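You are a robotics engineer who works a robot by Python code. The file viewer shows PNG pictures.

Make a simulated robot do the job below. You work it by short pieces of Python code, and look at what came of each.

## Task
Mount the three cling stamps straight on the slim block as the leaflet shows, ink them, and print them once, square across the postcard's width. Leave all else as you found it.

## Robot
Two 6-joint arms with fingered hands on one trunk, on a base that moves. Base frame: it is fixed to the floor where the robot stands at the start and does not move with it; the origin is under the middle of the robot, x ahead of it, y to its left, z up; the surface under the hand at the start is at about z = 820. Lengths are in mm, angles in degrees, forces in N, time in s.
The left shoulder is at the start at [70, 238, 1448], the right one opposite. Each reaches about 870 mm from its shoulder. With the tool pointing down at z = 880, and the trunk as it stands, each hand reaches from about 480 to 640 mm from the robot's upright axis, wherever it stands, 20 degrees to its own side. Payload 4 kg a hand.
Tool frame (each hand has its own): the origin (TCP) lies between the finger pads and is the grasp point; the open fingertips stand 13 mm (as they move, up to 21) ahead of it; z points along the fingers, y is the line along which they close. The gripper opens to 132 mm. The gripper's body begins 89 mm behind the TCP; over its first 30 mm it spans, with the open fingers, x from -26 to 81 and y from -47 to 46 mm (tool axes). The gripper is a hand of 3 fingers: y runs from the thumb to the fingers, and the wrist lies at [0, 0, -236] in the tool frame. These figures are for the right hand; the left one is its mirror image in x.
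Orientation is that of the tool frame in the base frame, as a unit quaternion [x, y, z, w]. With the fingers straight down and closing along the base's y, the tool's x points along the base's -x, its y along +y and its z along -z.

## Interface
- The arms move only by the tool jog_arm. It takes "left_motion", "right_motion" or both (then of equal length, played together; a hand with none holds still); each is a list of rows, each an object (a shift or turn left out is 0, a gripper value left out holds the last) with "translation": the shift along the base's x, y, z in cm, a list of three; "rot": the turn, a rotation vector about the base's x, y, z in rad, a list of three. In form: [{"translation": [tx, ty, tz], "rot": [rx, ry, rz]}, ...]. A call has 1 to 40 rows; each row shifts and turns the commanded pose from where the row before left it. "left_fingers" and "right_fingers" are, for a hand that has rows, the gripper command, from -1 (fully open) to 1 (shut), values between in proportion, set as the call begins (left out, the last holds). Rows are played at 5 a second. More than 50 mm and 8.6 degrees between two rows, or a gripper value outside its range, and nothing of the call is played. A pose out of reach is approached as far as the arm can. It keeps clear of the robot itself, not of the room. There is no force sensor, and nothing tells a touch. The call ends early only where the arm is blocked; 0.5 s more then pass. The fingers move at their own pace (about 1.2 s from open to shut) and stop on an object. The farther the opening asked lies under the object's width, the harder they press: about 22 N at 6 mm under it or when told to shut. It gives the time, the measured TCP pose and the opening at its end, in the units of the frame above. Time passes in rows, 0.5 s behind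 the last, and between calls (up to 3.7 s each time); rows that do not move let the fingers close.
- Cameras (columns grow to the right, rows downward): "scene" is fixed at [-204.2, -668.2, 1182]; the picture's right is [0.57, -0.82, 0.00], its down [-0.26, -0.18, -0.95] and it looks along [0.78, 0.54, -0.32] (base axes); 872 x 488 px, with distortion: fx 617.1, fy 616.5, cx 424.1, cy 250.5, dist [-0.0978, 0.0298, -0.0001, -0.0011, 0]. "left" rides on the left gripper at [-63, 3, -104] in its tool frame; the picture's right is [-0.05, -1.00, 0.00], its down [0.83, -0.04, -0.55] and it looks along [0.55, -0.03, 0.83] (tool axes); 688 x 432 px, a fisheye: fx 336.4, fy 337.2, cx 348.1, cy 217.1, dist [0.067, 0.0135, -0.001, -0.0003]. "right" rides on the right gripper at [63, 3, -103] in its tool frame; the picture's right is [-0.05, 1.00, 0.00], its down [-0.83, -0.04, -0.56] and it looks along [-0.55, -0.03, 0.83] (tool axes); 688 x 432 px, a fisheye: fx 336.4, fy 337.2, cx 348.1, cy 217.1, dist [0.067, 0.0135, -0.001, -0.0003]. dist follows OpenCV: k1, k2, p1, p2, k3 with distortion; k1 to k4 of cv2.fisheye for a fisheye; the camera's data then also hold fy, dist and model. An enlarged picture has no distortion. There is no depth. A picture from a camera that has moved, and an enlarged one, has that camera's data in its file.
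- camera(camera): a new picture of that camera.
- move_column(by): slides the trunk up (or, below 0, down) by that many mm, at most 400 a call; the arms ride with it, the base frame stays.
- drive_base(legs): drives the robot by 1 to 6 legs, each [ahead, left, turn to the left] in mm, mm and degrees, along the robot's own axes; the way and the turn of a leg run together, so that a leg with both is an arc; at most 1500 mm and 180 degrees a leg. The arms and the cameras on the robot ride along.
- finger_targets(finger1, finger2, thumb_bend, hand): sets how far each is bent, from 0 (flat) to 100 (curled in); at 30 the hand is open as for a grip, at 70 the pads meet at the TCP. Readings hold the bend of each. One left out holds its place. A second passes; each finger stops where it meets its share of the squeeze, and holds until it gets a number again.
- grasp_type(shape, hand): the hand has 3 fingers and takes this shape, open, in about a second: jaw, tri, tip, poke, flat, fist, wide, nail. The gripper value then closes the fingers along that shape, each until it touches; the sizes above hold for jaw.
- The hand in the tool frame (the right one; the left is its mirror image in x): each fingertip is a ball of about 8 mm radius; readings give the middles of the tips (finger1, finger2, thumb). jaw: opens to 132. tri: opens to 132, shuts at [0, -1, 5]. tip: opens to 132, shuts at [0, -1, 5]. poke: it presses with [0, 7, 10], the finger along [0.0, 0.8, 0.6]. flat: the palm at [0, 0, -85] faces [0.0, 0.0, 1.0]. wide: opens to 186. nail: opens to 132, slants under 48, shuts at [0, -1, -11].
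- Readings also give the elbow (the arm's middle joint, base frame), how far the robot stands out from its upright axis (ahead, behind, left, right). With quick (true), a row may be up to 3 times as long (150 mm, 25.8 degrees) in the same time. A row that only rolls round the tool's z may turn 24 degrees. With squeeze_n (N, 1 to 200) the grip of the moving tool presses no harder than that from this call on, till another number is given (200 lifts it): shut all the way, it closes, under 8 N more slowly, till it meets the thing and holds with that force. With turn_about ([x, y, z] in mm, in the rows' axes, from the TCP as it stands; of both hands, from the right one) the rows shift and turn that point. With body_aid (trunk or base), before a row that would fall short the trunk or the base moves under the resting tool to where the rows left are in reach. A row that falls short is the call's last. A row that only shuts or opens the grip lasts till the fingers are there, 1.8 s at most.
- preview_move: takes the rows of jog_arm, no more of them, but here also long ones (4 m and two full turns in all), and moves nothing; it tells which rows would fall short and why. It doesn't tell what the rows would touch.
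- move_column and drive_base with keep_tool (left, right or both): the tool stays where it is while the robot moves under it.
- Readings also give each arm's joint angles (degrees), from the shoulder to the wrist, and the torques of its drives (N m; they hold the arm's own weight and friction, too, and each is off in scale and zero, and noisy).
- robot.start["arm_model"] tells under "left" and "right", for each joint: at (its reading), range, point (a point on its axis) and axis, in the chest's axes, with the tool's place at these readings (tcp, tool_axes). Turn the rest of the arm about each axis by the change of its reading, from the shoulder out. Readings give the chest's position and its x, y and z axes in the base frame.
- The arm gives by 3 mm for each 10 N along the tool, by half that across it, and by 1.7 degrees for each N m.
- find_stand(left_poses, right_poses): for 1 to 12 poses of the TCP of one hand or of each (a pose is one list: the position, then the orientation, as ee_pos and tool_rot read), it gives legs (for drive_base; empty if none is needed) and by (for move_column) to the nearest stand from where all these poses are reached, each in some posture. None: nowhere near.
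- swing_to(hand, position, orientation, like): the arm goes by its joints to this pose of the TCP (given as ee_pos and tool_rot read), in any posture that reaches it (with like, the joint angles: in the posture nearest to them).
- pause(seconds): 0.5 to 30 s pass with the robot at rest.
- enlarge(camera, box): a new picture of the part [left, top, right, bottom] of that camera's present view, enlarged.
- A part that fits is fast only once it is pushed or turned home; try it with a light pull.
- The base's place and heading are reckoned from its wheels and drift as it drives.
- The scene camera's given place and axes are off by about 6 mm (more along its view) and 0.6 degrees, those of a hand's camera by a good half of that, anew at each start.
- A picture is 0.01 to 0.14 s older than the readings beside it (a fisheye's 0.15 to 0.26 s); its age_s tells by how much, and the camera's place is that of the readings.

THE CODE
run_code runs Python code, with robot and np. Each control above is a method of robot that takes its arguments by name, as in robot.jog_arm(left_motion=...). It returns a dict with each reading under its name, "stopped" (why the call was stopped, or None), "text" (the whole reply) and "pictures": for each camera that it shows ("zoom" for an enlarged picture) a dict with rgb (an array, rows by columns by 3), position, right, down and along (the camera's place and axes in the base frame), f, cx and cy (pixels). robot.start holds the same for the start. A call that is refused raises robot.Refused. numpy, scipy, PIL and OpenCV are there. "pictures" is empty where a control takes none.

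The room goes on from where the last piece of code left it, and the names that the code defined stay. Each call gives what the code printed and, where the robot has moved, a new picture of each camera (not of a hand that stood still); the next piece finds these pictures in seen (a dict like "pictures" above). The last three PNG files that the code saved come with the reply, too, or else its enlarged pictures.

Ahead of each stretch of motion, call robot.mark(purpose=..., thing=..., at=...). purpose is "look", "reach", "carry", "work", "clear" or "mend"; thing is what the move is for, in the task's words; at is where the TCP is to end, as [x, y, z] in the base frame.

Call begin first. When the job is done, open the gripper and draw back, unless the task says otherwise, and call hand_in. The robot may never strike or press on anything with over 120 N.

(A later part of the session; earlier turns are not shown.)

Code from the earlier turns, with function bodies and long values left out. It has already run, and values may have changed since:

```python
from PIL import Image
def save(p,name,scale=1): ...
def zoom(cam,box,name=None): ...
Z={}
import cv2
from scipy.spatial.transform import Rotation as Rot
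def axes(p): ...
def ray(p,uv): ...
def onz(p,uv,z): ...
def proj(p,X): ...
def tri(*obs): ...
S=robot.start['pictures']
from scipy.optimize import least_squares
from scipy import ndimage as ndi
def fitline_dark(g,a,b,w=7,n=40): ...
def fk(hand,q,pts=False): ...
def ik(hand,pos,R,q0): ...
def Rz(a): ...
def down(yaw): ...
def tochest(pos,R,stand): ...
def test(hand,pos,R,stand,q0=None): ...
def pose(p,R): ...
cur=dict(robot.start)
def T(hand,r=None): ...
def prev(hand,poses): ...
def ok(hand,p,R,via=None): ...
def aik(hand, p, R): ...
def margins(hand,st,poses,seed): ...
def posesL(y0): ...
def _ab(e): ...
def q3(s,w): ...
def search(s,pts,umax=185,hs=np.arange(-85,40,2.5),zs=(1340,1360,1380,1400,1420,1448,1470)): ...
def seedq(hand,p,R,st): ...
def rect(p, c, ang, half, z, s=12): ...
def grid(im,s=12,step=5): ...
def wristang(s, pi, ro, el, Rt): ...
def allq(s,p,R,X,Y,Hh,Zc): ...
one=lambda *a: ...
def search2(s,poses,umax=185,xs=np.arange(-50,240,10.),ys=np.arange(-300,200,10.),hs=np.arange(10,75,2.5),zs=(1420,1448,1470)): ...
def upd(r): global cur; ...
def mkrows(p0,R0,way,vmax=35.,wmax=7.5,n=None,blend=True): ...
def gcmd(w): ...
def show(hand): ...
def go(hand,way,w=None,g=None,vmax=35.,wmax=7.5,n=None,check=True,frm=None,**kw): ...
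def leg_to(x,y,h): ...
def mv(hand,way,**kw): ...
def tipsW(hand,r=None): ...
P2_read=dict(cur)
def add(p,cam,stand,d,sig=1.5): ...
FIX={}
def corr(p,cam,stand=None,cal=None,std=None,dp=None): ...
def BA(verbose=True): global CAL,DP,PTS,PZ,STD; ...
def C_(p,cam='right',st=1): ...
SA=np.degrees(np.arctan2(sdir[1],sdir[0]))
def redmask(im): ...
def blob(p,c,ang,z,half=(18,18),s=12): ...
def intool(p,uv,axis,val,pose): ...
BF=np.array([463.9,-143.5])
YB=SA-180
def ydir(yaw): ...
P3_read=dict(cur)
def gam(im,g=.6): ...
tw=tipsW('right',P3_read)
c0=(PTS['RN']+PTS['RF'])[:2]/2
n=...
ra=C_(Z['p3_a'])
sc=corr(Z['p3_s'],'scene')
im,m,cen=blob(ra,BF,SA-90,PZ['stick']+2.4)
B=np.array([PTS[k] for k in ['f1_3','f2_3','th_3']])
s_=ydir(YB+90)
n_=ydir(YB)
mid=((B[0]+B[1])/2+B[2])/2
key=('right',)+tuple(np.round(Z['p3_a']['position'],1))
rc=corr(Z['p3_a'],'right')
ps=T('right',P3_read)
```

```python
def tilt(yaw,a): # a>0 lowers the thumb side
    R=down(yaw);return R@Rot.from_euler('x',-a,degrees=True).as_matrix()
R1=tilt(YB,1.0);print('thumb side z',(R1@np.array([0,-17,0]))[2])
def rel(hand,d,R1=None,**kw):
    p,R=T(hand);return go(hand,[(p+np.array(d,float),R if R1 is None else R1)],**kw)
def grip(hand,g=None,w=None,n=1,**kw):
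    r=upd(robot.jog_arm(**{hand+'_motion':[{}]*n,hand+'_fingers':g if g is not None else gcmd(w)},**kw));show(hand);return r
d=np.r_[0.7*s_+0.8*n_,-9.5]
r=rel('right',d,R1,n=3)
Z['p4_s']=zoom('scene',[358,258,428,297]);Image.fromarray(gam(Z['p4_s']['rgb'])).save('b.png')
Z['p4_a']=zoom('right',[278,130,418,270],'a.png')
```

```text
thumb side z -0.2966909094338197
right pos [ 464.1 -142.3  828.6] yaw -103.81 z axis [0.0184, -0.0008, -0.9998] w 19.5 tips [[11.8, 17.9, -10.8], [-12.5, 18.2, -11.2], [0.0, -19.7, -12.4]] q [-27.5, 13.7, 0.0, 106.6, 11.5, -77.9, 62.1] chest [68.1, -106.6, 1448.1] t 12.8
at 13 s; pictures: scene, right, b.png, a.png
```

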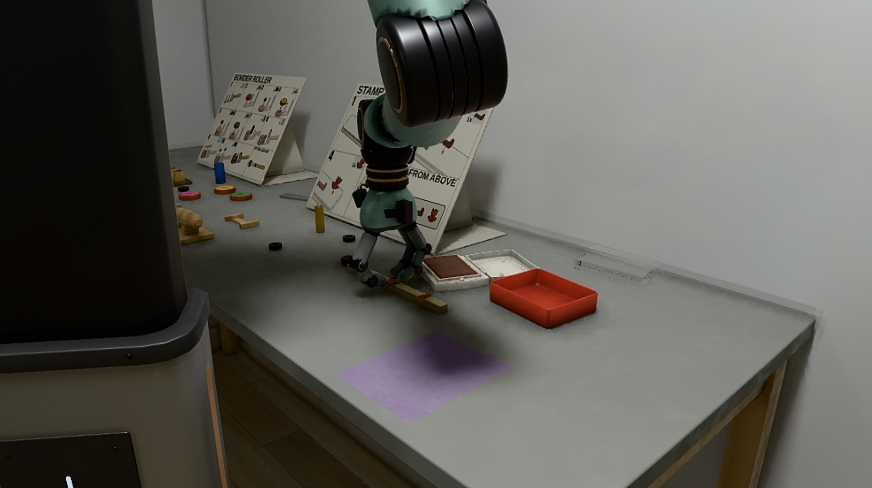

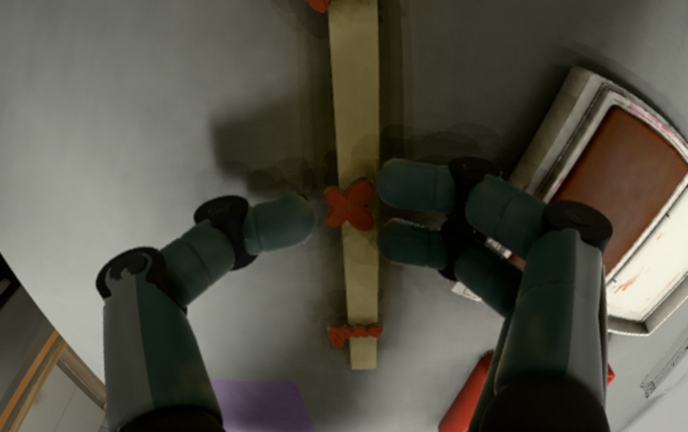

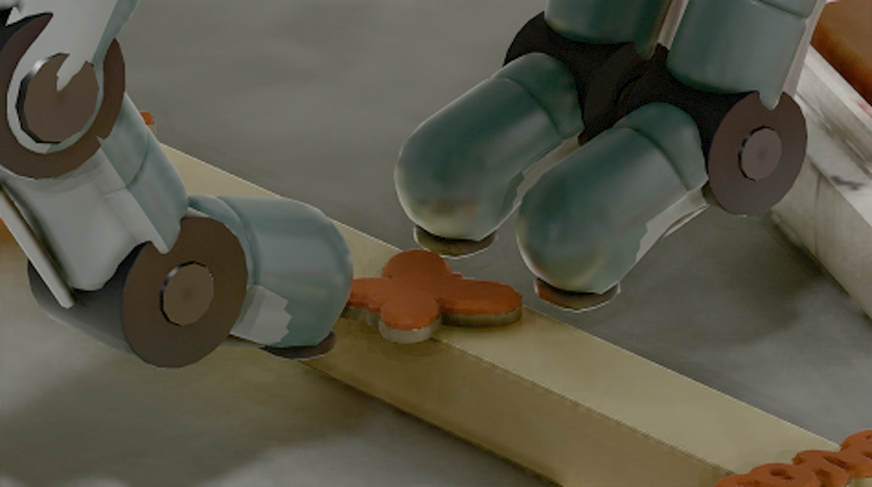

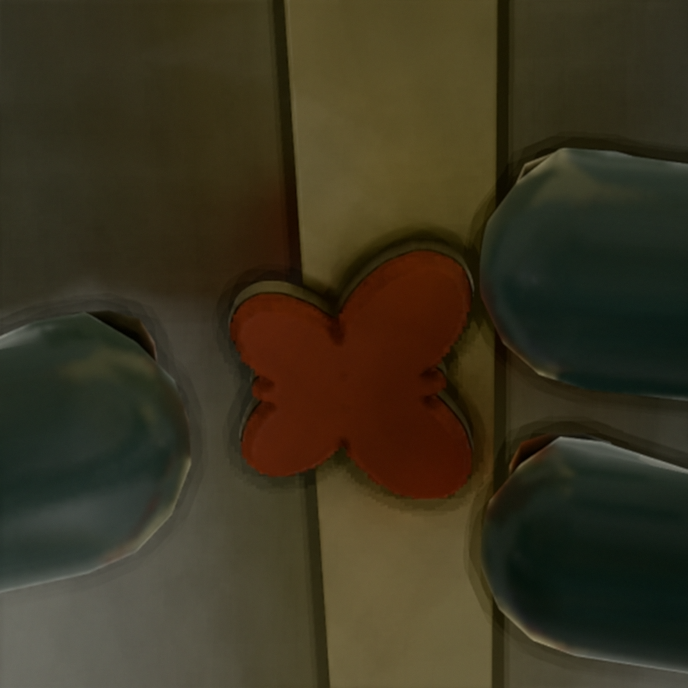

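```python
P4_read=dict(cur)
def refit(p,obs,cam='right',st=1):
    # shift a hand picture's place so that known points fit
    q=corr(p,cam,st)
    def f(x):
        w=dict(q);w['position']=q['position']+x
        return np.r_[np.ravel([(proj(w,X)[0]-uv)/2 for X,uv in obs]),x/.7]
    x=least_squares(f,np.zeros(3)).x;q['position']=q['position']+x;print('refit',x);return q
ra=refit(Z['p4_a'],[(PTS['bfn1'],(339,322)),(PTS['bfn2'],(343,444))]);sc=corr(Z['p4_s'],'scene')
B=np.array([tri((ra,a),(sc,b))[0] for a,b in [((608,270),(459,177)),((597,549),(583,229)),((70,447),(287,270))]]);print(B,B[:,2]-PZ['stick'])
im,m,cen=blob(ra,BF,SA-90,PZ['stick']+2.4);mid=((B[0]+B[1])/2+B[2])/2
print('along',(cen-mid[:2])@s_,'across',(cen-mid[:2])@n_)
for b,uv in zip(B,[(455,257),(578,311),(300,359)]):
    o,dd=ray(sc,uv);h=dd[:2]/np.linalg.norm(dd[:2]);t=((b[:2]-o[:2])@h-4.5)/(dd[:2]@h);print('nail low over stick',(o+dd*t)[2]-PZ['stick'])
```

```text
refit [-0.64 -0.47  0.62]
[[ 483.73 -135.35  841.44]
 [ 478.34 -158.09  841.52]
 [ 445.02 -138.38  842.33]] [ 9.47  9.55 10.37]
bbox u -10.83 10.83 v -8.5 9.17 size 21.67 17.67 centre [ 464.22 -143.58]
along -0.7126330384915851 across 1.4090989958491547
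nail low over stick 0.5745989701515555
nail low over stick 0.5375568890693785
nail low over stick 0.940064552243939
at 13 s; pictures: none, as the robot has not moved
```

```python
r=grip('right',g=1,squeeze_n=5)
print(r['right_bend'])
Z['p5_s']=zoom('scene',[358,258,428,297]);Image.fromarray(gam(Z['p5_s']['rgb'])).save('b.png')
Z['p5_a']=zoom('right',[278,130,418,270]);Image.fromarray(gam(Z['p5_a']['rgb'])).save('a.png')
```

```text
right pos [ 463.8 -142.   831. ] yaw -103.81 z axis [0.0184, -0.0008, -0.9998] w 11.9 tips [[12.4, 13.6, -10.7], [-11.8, 13.9, -10.1], [-0.8, -15.2, -12.1]] q [-27.6, 13.8, 0.0, 106.7, 11.6, -77.9, 62.2] chest [67.8, -106.7, 1448.1] t 13.9
[72.0, 72.0, 56.0]
at 14 s; pictures: scene, right, b.png, a.png
```

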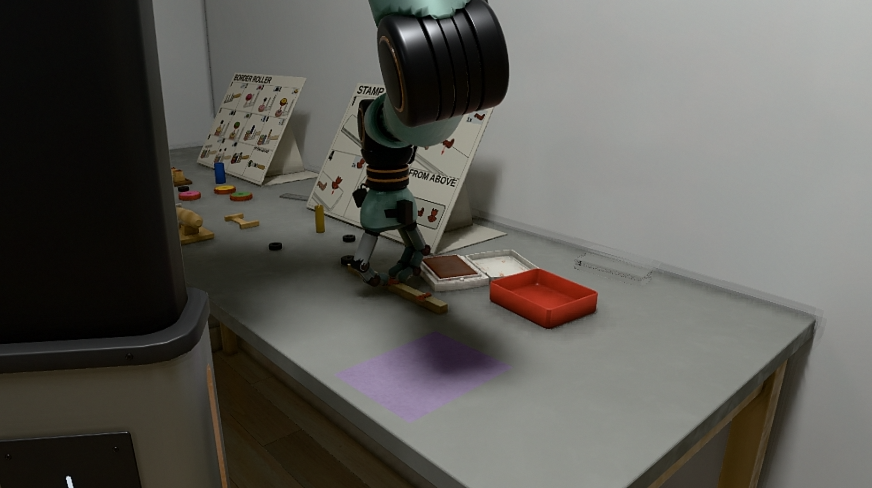

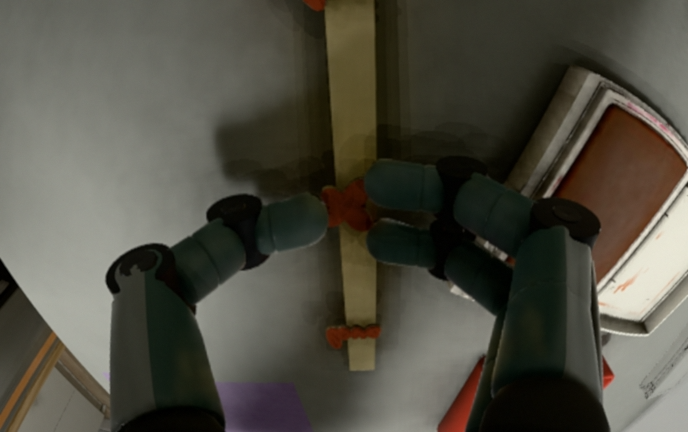

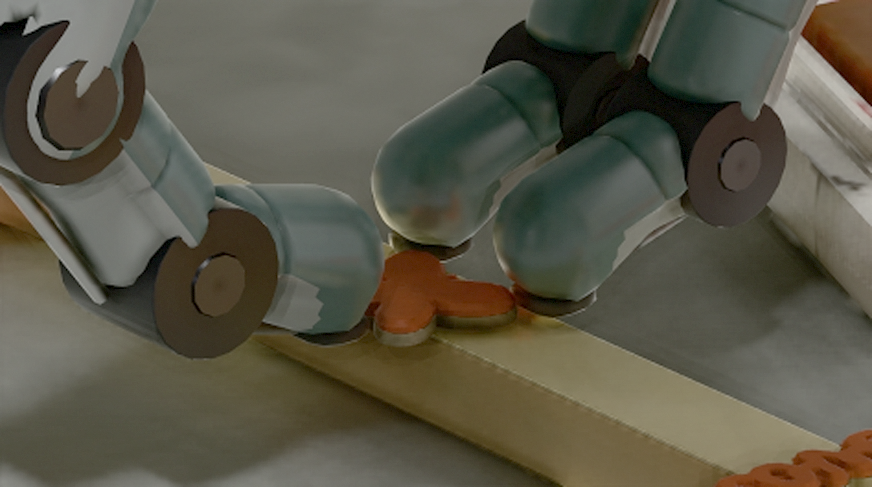

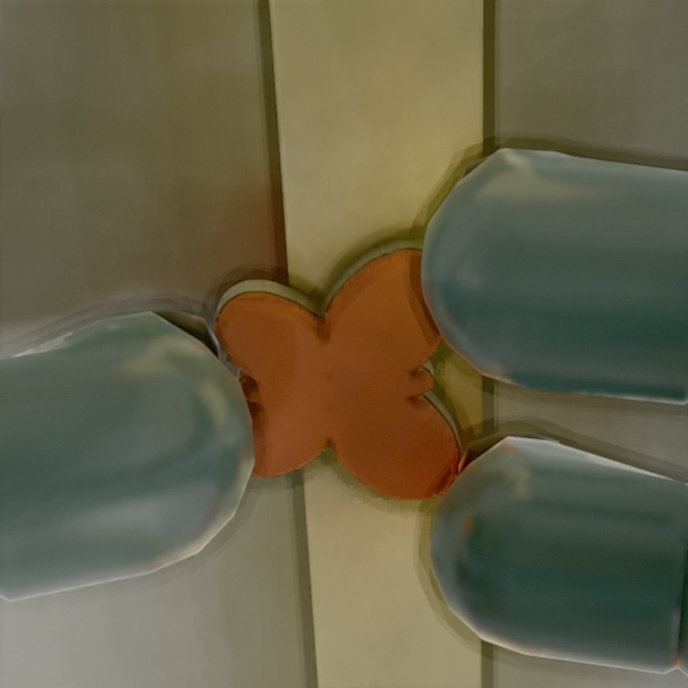

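```python
robot.mark(purpose='carry',thing='butterfly stamp',at=[464,-142,837])
r=rel('right',[0,0,6],n=3)
Z['p6_s']=zoom('scene',[335,245,460,320]);Image.fromarray(gam(Z['p6_s']['rgb'])).save('b.png')
Z['p6_a']=zoom('right',[278,130,418,270]);Image.fromarray(gam(Z['p6_a']['rgb'])).save('a.png')
```

```text
right pos [ 463.7 -141.4  836.3] yaw -103.81 z axis [0.0188, 0.002, -0.9998] w 11.2 tips [[11.5, 13.5, -10.5], [-11.6, 13.9, -9.9], [-0.8, -15.2, -12.1]] q [-27.9, 14.1, 0.0, 108.0, 11.8, -78.7, 62.6] chest [67.8, -106.8, 1448.1] t 14.7
at 15 s; pictures: scene, right, b.png, a.png
```

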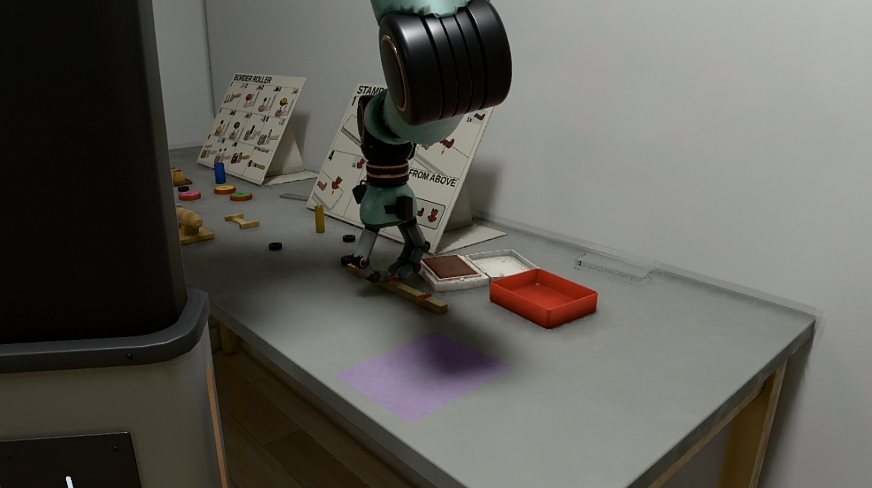

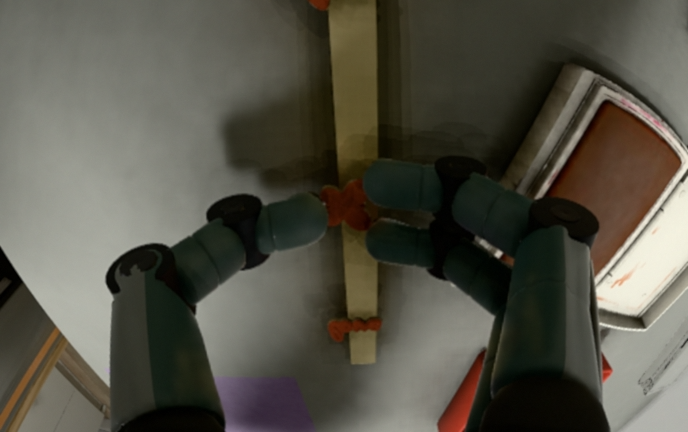

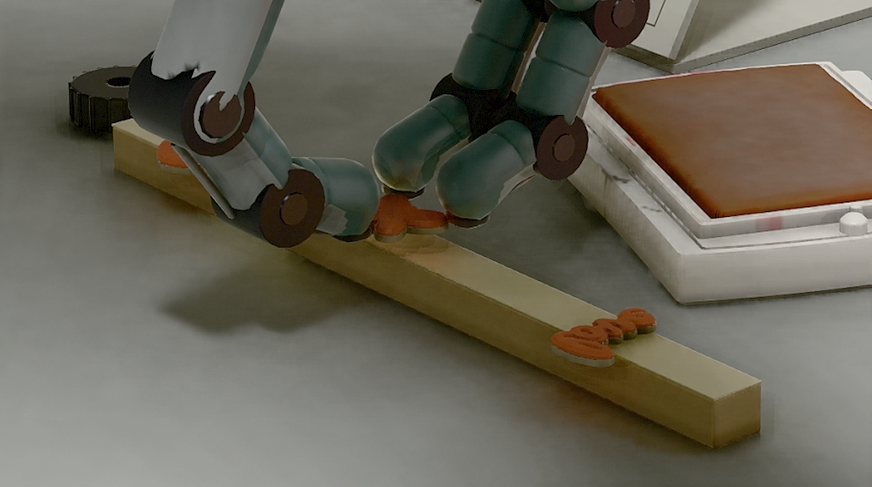

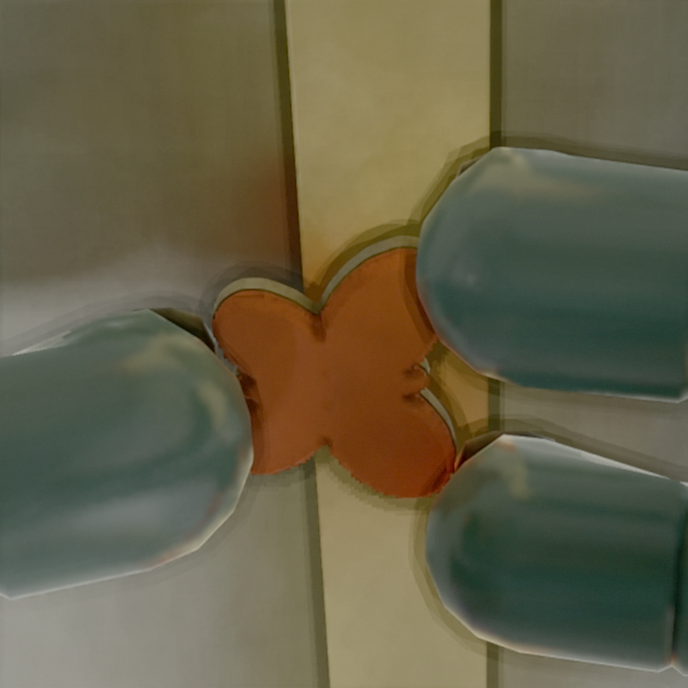

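```python
def rrect(L,W,r,n=8):
    P=[]
    for cx,cy,a0 in [(L/2-r,W/2-r,0),(-L/2+r,W/2-r,90),(-L/2+r,-W/2+r,180),(L/2-r,-W/2+r,270)]:
        for a in np.radians(np.linspace(a0,a0+90,n)): P.append((cx+r*np.cos(a),cy+r*np.sin(a)))
    return np.array(P)
def blockpts(b,z):
    P=rrect(b['L'],b['W'],4.5);P=np.c_[P,np.zeros(len(P))]@Rz(b['a']).T+np.array([b['x'],b['y'],z]);return P
def enh(im):
    g=im.astype('f4').mean(2);h=g-cv2.GaussianBlur(g,(0,0),12);return np.dstack([np.clip(128+h*7,0,255).astype('u1')]*3)
def overlay(p,curves,im=None):
    im=(p['rgb'] if im is None else im).copy()
    for X,col in curves: cv2.polylines(im,[np.round(proj(p,X)*16).astype('i4')],True,col,1,cv2.LINE_AA,4)
    return im
pb=[corr(Z['block'],'scene'),C_(Z['r1'],'right',0),C_(Z['p1_block'])]
ims=[grid(enh(rect(p,(718,-393),-11,(75,45),835,6)),6,10) for p in pb]
Image.fromarray(np.vstack(ims)).save('a.png')
```

```text
at 15 s; pictures: a.png
```

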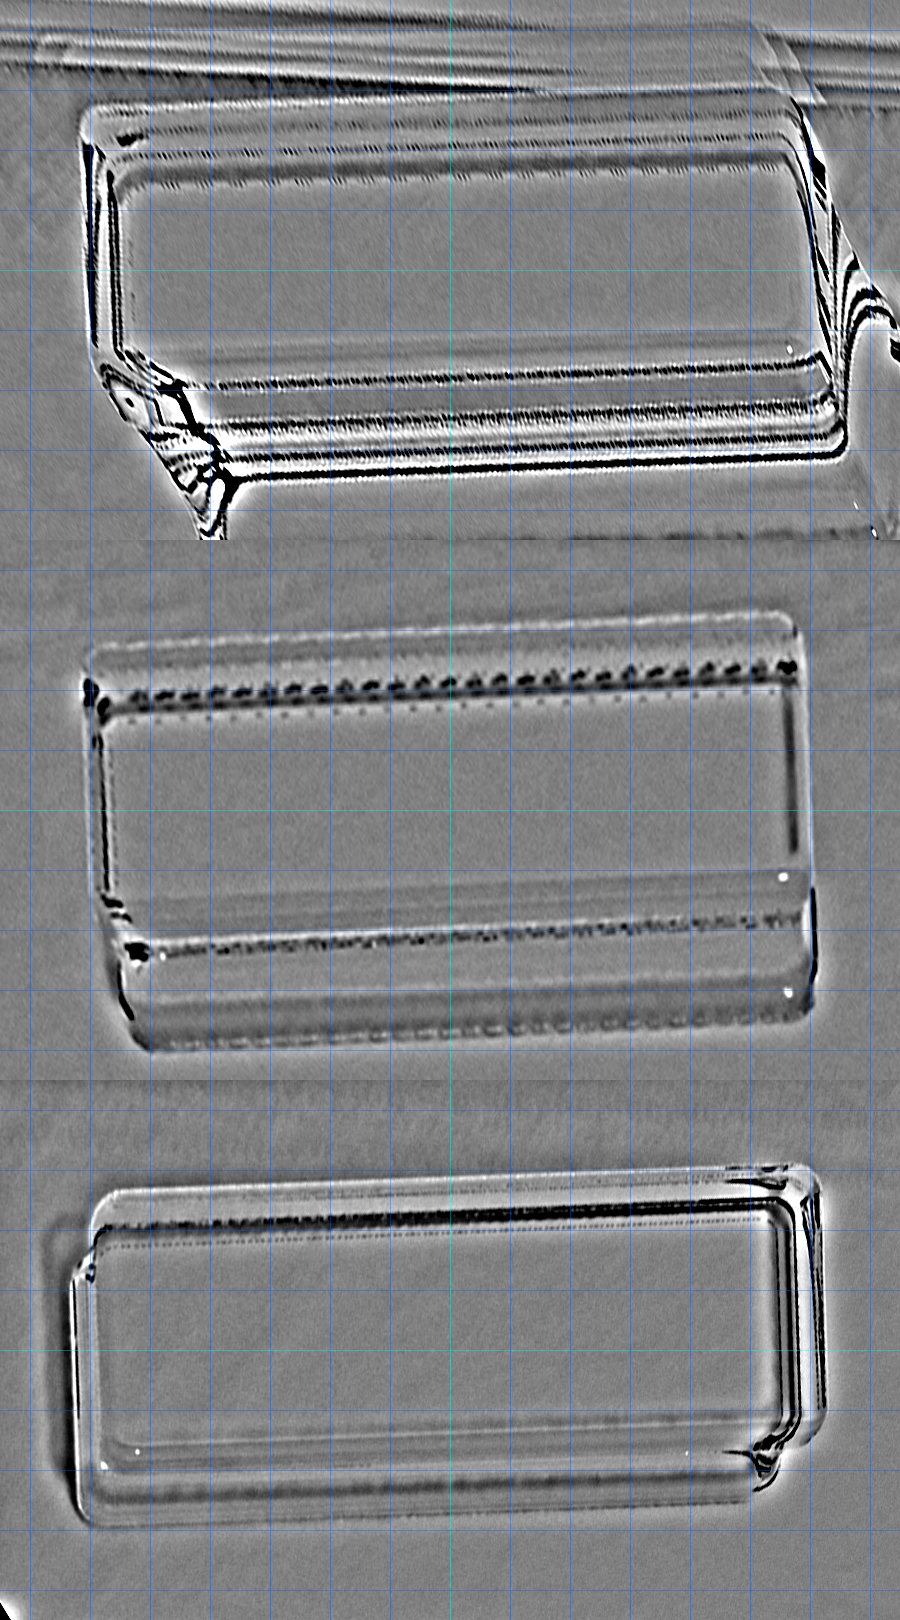

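```python
s0=corr(S['scene'],'scene');r0=corr(S['right'],'right',0)
fr=[onz(s0,uv,820.2)[:2] for uv in [(200,272),(350,392),(480,486)]];print(fr)
be=[onz(pb[2],uv,820.2)[:2] for uv in [(10,272),(500,683)]];print(be)
print([onz(pb[1],uv,820.2)[:2] for uv in [(5,410),(680,483)]],[onz(pb[0],uv,820.2)[:2] for uv in [(5,58),(860,303)]])
tn=np.array([np.cos(np.radians(-14.3)),np.sin(np.radians(-14.3))])
print('edge dist',[(b-[723.4,-394.9])@tn for b in be])
im=Image.fromarray(S['right']['rgb']).crop((0,90,230,330)).resize((920,960),Image.LANCZOS);im.save('a.png')
Z['corner']=zoom('scene',[740,280,872,488]);Image.fromarray(gam(Z['corner']['rgb'])).save('b.png')
Z['corner2']=zoom('scene',[150,280,330,420]);Image.fromarray(gam(Z['corner2']['rgb'],.4)).save('c.png')
```

```text
[array([345.24, 159.81]), array([ 214.47, -278.66]), array([ 164.46, -467.75])]
[array([ 769.59, -498.76]), array([ 812.24, -346.5 ])]
[array([ 767.11, -509.63]), array([ 827.17, -255.84])] [array([ 823.78, -252.12]), array([ 768.13, -481.44])]
edge dist [np.float64(70.40912406289408), np.float64(74.13292332004136)]
at 15 s; pictures: a.png, b.png, c.png
```

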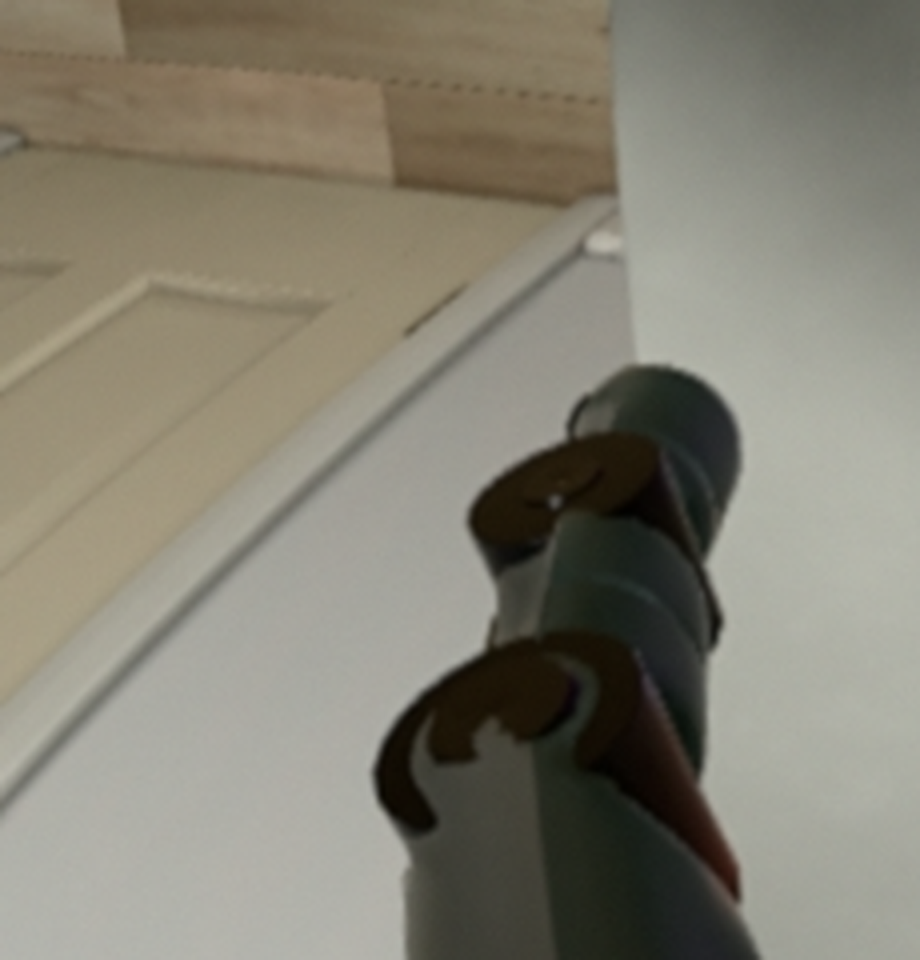

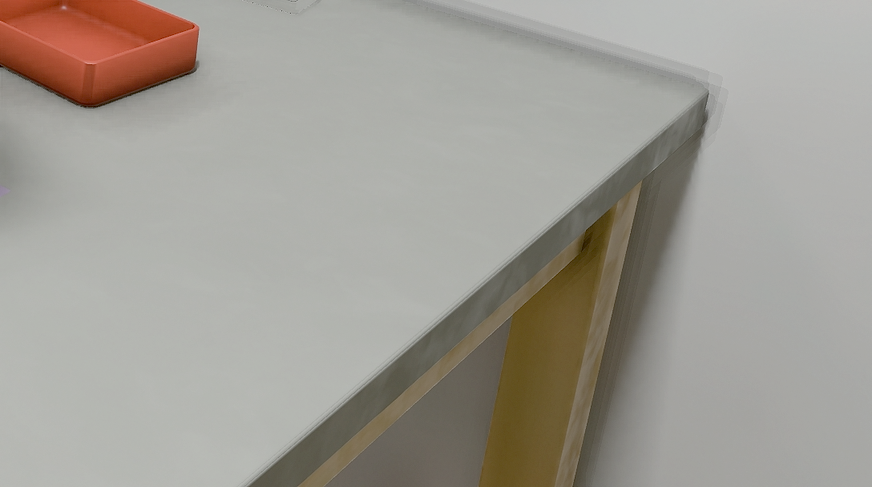

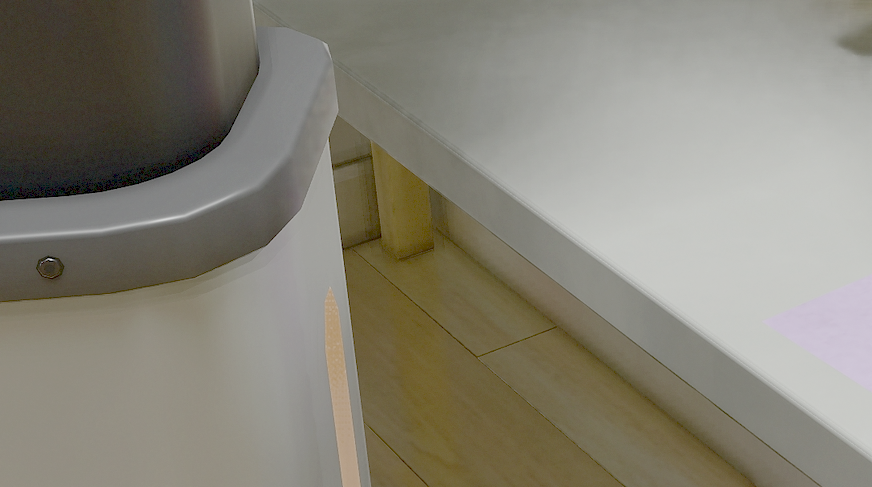

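```python
bc=np.array([723.4,-394.9])
A=[onz(r0,uv,0)[:2] for uv in [(7.1,125.9),(142.1,141.4)]];print(A,np.degrees(np.arctan2(*(A[1]-A[0])[::-1])))
cz=corr(Z['corner2'],'scene');Bq=[onz(cz,uv,0)[:2] for uv in [(450,238),(556,325),(755,484)]];print(Bq)
ang=np.degrees(np.arctan2(*(Bq[1]-A[1])[::-1]));print('wall direction',ang)
tn=np.array([np.cos(np.radians(ang-90)),np.sin(np.radians(ang-90))])
print('door',[(a-bc)@tn for a in A],'skirting',[(b-bc)@tn for b in Bq],'table edge',[(b-bc)@tn for b in be])
print('leaflet foot back corner',(onz(corr(Z['s_pad'],'scene'),(696,58),823)[:2]-bc)@tn)
st=tuple(cur['robot x, y, heading'])+(1448,)
for p,yw in [([729.4,-356,835],-98.8),([729.4,-356,895],-98.8),([723.4,-395,835],81.2),([717.4,-434,835],81.2),([717.4,-434,895],81.2),([723.4,-395,828],-8.8)]:
    print(p,np.ravel(allq(-1,p,down(yw),*one(*st))))
```

```text
[array([  422.75, -1974.34]), array([  606.7 , -1219.12])] 76.31098563617007
[array([1175.05, 1176.29]), array([1110.07,  923.63]), array([1016.57,  544.79])]
wall direction 76.77997876259097
door [np.float64(68.52278474683327), np.float64(74.88529591233724)] skirting [np.float64(80.36160076464076), np.float64(74.88529591233768), np.float64(70.5074879155775)] table edge [np.float64(68.71474594957424), np.float64(75.41726442470275)]
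leaflet foot back corner 29.977385054806533
[729.4, -356, 835] [ -4.02  48.32  51.14  57.61 -61.92  20.82]
[729.4, -356, 895] [-15.72  59.05  66.88  67.09 -63.67  30.83]
[723.4, -395, 835] [  -7.3    50.85   48.36   63.5   -59.26 -163.94]
[717.4, -434, 835] [  -9.3    52.66   43.81   69.22  -57.05 -170.23]
[717.4, -434, 895] [ -26.72   65.37   61.42   82.16  -55.04 -159.14]
[723.4, -395, 828] [ -5.5   49.69  45.83  62.51 -58.84 -75.49]
at 15 s; pictures: none, as the robot has not moved
```

```python
def camtool(p,hand='right'):
    # a hand picture expressed in the tool frame (free of reading noise)
    sx=1 if hand=='right' else -1
    R=np.array([[-0.051,sx*0.9987,0],[-sx*0.8313,-0.0423*1,-0.5541],[-sx*0.5534,-0.0284,0.8324]]).T
    if hand=='left': R=np.array([[-0.0524,-0.9986,0],[0.8302,-0.0435,-0.5558],[0.5551,-0.029,0.8313]]).T
    q=dict(p);q.update(position=np.array([63.*sx,3,-103 if sx==1 else -104]),right=R[:,0],down=R[:,1],along=R[:,2]);return corr(q,hand)
def toolpt(p,uv,z,hand='right'): return onz(camtool(p,hand),uv,z)
print(toolpt(seen['right'],(107,280),-48),toolpt(seen['right'],(601,230),-48))
print(T('right')[1].T@axes(seen['right']))
BLK=dict(x=723.4,y=-394.9,a=81.2,L=120,W=45,z=836.2)
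def spot(k,b=None):
    b=b or BLK;return np.array([b['x'],b['y']])+k*39.2*np.array([np.cos(np.radians(b['a'])),np.sin(np.radians(b['a']))])
Y1=BLK['a']-180;nb=ydir(Y1)
hov=np.r_[spot(1)-8*nb,880]
robot.mark(purpose='carry',thing='butterfly stamp',at=[*map(float,spot(1)),835])
p0=T('right')[0]
r=go('right',[(p0+[3,-3,28],tilt(YB,1)),(np.r_[p0[:2]+[40,-35],892],tilt(YB,1)),(np.r_[spot(1)-8*nb+[-45,25],895],tilt(Y1,1)),(hov,tilt(Y1,1))],vmax=30)
P7_read=dict(cur)
Z['p7_a']=zoom('right',[230,40,470,320]);Image.fromarray(np.hstack([gam(Z['p7_a']['rgb']),enh(Z['p7_a']['rgb'])])).save('a.png')
Z['p7_s']=zoom('scene',[540,195,690,295]);Image.fromarray(gam(Z['p7_s']['rgb'],.8)).save('b.png')
```

```text
[  4.57 -67.68 -48.  ] [ 16.15  64.69 -48.  ]
[[-0.05 -0.83 -0.56]
 [ 1.   -0.04 -0.03]
 [-0.   -0.56  0.83]]
right pos [ 721.1 -353.7  880.9] yaw -98.59 z axis [0.0204, -0.0115, -0.9997] w 11.2 tips [[11.5, 13.5, -10.5], [-11.6, 13.9, -9.9], [-0.8, -15.2, -12.1]] q [-18.3, 58.2, 0.0, 69.4, 64.9, -61.1, 33.7] chest [70.7, -106.7, 1447.3] t 18.7
at 19 s; pictures: scene, right, a.png, b.png
```

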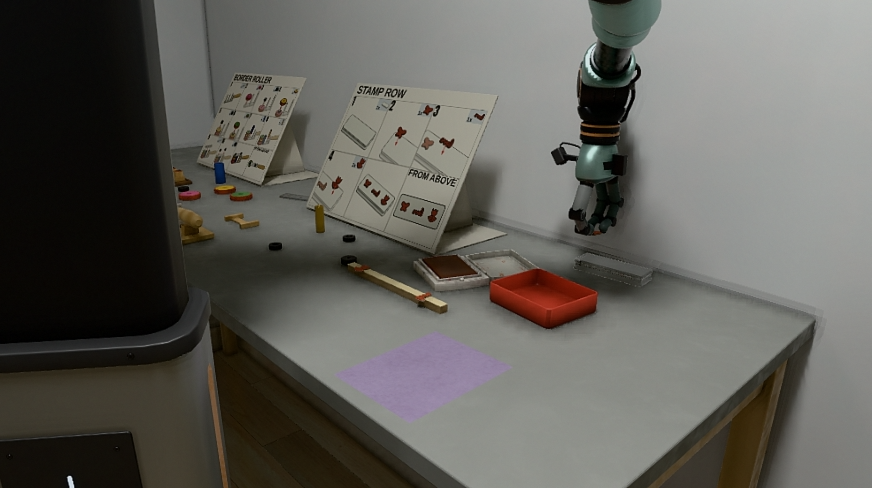

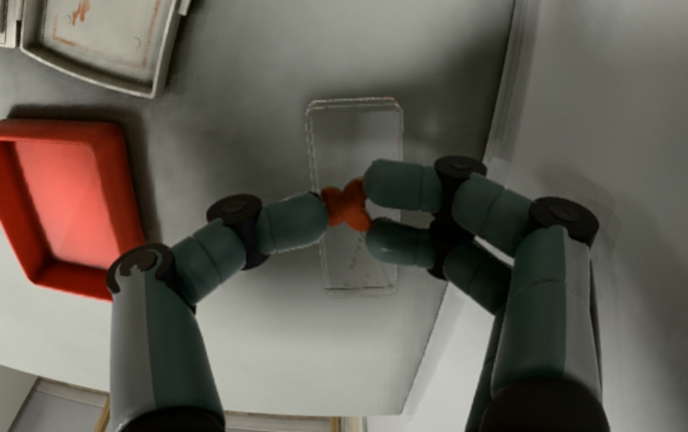

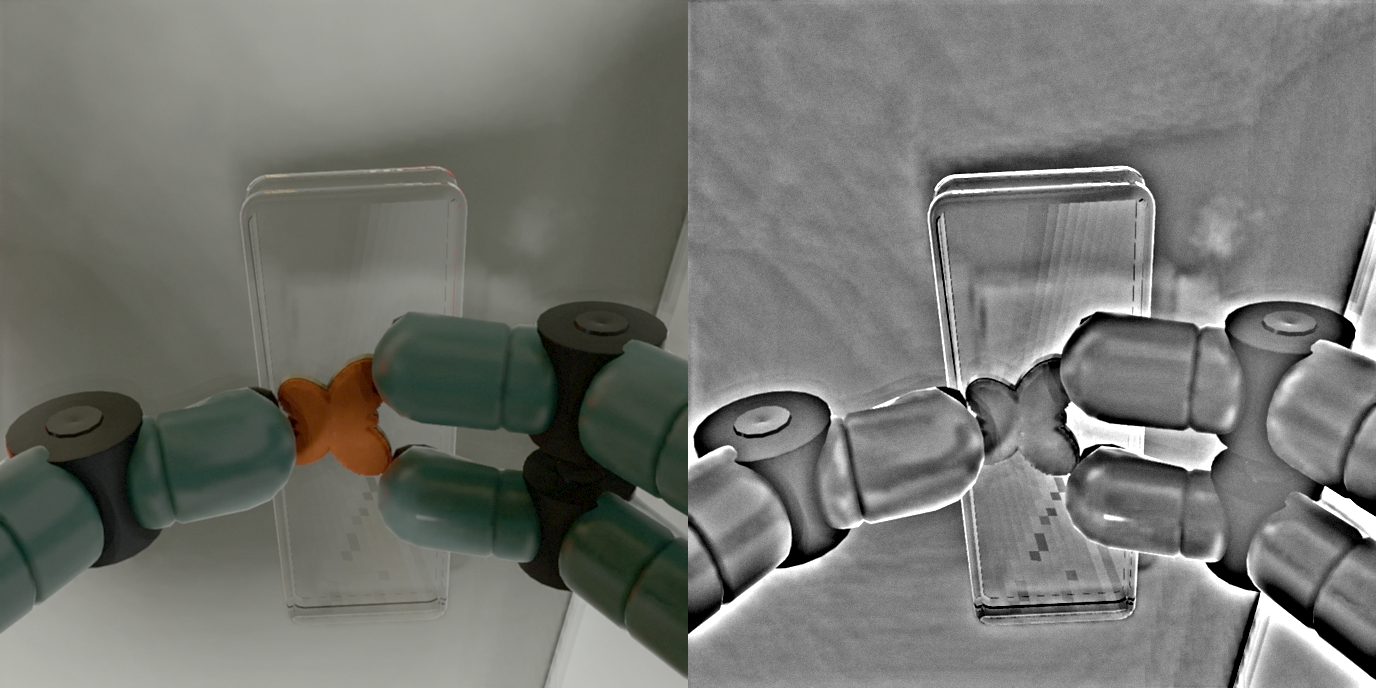

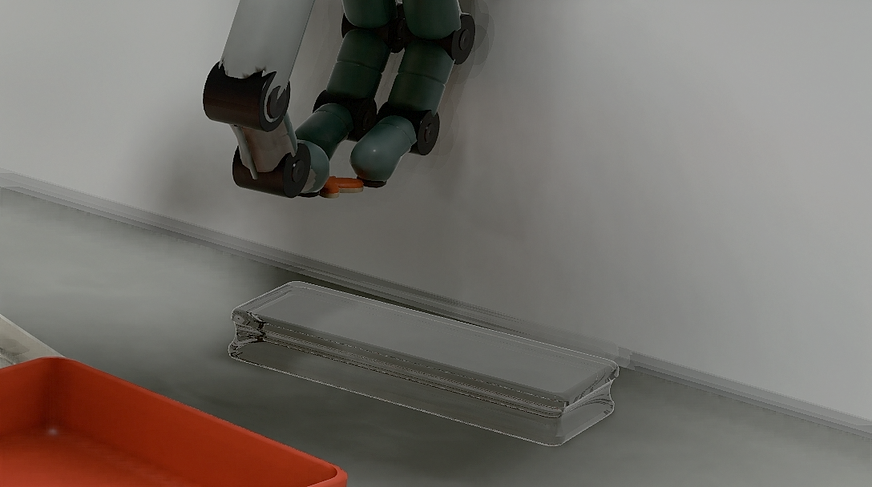

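```python
Z['p7_b']=zoom('right',[295,85,415,205]);Z['p7_c']=zoom('right',[305,225,415,335])
pa=C_(Z['p7_a']);ps_=corr(Z['p7_s'],'scene')
ims=[grid(enh(rect(p,(BLK['x'],BLK['y']),BLK['a']-90,(70,32),835.2,8)),8,10) for p in [pa,ps_]]
Image.fromarray(np.vstack(ims)).save('a.png')
Image.fromarray(np.hstack([gam(Z['p7_b']['rgb']),gam(Z['p7_c']['rgb'])])).save('b.png')
```

```text
at 19 s; pictures: a.png, b.png
```

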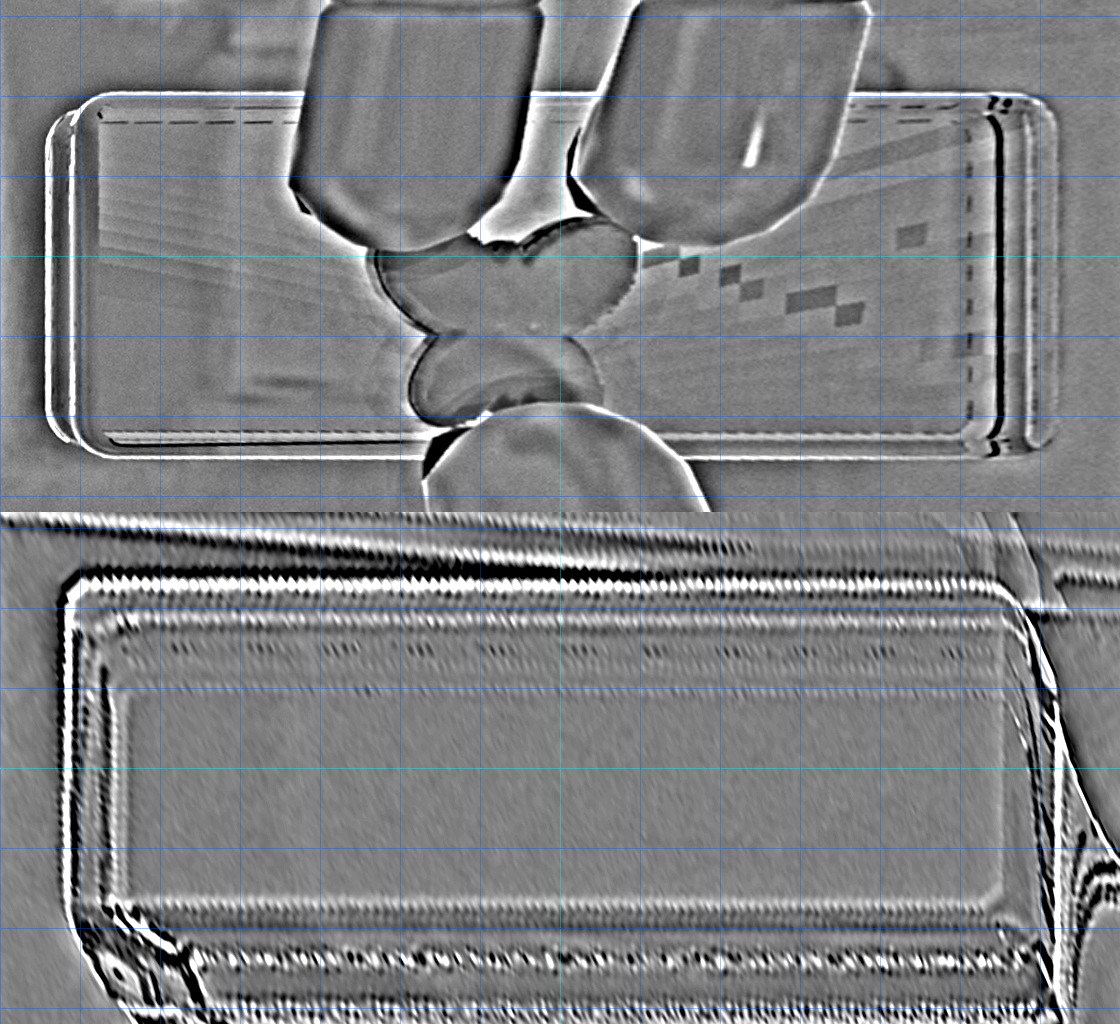

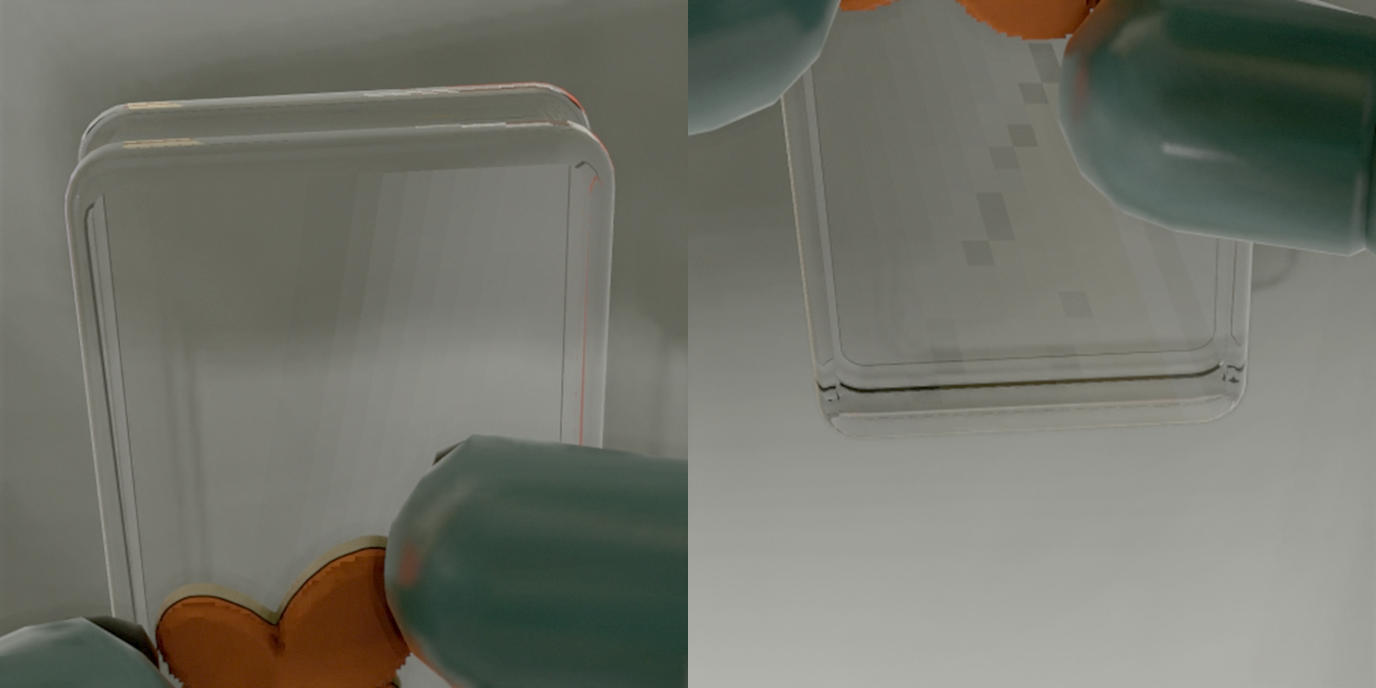

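```python
def redmask(im):
    f=cv2.GaussianBlur(im.astype('f4'),(0,0),1);return (f[...,0]>1.75*f[...,1])&(f[...,0]>35)
TPL={}
def mktpl(name,p,c,ang,z):
    im,m,cen=blob(p,c,ang,z);im,m,cen=blob(p,cen,ang,z)
    sd=(ndi.distance_transform_edt(~m)-ndi.distance_transform_edt(m))/12.
    cs=max(cv2.findContours(m.astype('u1'),cv2.RETR_EXTERNAL,cv2.CHAIN_APPROX_NONE)[0],key=len)[:,0,:].astype(float)
    TPL[name]=dict(sd=sd,out=np.c_[(cs[:,0]-216)/12,(216-cs[:,1])/12]);return cen
mktpl('bf',C_(Z['p3_a']),BF,SA-90,834.5)
LV=mktpl('love',C_(Z['p2_c']),(445.7,-216.5),SA-180,834.5)
TU=mktpl('tulip',C_(Z['p1_stick']),(481.6,-70.8),SA-90,834.5)
def stampXY(name,c,ang,z,P=None):
    P=TPL[name]['out'][::4] if P is None else P;up=np.array([np.cos(np.radians(ang)),np.sin(np.radians(ang))]);rt=np.array([up[1],-up[0]])
    return np.c_[np.array(c[:2])+P[:,:1]*rt+P[:,1:]*up,np.full(len(P),z)]
def fitstamp(name,p,c,ang,z,out=None):
    c=np.array(c[:2],float)
    for it in range(2):
        im=rect(p,c,ang,(18,18),z,12);m=ndi.binary_opening(ndi.binary_fill_holes(redmask(im)),iterations=2)
        lab,n=ndi.label(m);m=lab==1+np.argmax([(lab==i+1).sum() for i in range(n)])
        cs=max(cv2.findContours(m.astype('u1'),cv2.RETR_EXTERNAL,cv2.CHAIN_APPROX_NONE)[0],key=len)[::2,0,:].astype(float)
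        P=np.c_[(cs[:,0]-216)/12,(216-cs[:,1])/12]
        def f(x):
            a=np.radians(x[2]);Q=(P-x[:2])@np.array([[np.cos(a),-np.sin(a)],[np.sin(a),np.cos(a)]])
            return ndi.map_coordinates(TPL[name]['sd'],[216-Q[:,1]*12,216+Q[:,0]*12],order=1,mode='nearest')+x[3]
        x=least_squares(f,np.zeros(4),loss='soft_l1',f_scale=.5,diff_step=None,x_scale=[1,1,5,1]).x
        x=least_squares(f,x,loss='cauchy',f_scale=.1,x_scale=[1,1,5,1]).x
        up=np.array([np.cos(np.radians(ang)),np.sin(np.radians(ang))]);rt=np.array([up[1],-up[0]])
        c=c+x[0]*rt+x[1]*up;ang=ang+x[2]
    print(name,'centre',c,'up',round(ang,2),'inliers',round((abs(f(x))<.2).mean(),2),'grow',round(x[3],2))
    if out: Image.fromarray(overlay(p,[(stampXY(name,c,ang,z),(0,255,255))],gam(p['rgb']))).save(out)
    return c,ang
def camW(p,pose,hand='right'):
    # hand picture placed by a given tool pose
    q=camtool(p,hand);P,R=pose;A=R@axes(q);q.update(position=P+R@q['position'],right=A[:,0],down=A[:,1],along=A[:,2]);return q
Z['p7_d']=zoom('right',[288,145,408,265])
ps7=T('right');pd=camW(Z['p7_d'],ps7);zs7=ps7[0][2]+4.1
c,a=fitstamp('bf',pd,ps7[0][:2],Y1+90,zs7,'a.png')
Z['p7_s2']=zoom('scene',[560,212,630,251])
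sc=corr(Z['p7_s2'],'scene')
Image.fromarray(overlay(sc,[(stampXY('bf',c,a,zs7),(0,255,255))],gam(sc['rgb']))).save('b.png')
pa=camW(Z['p7_a'],ps7)
Image.fromarray(grid(enh(rect(pa,(BLK['x'],BLK['y']),BLK['a']-90,(70,32),834.8,8)),8,10)).save('c.png')
print(ps7[0],(np.r_[c,zs7]-ps7[0])@ps7[1])
```

```text
bbox u -10.92 10.75 v -8.5 9.17 size 21.67 17.67 centre [ 464.24 -143.5 ]
bbox u -10.83 10.83 v -8.83 8.83 size 21.67 17.67 centre [ 464.24 -143.5 ]
bbox u -13.67 13.08 v -8.33 8.33 size 26.75 16.67 centre [ 445.98 -216.57]
bbox u -13.33 13.42 v -8.33 8.33 size 26.75 16.67 centre [ 445.94 -216.56]
bbox u -10.83 10.58 v -12.42 12.92 size 21.42 25.33 centre [481.87 -70.74]
bbox u -10.75 10.75 v -12.67 12.67 size 21.5 25.33 centre [481.87 -70.74]
bf centre [ 720.67 -355.67] up -9.39 inliers 0.44 grow 0.14
[ 721.1 -353.7  880.9] [-2.05 -0.04 -4.09]
at 19 s; pictures: a.png, b.png, c.png
```

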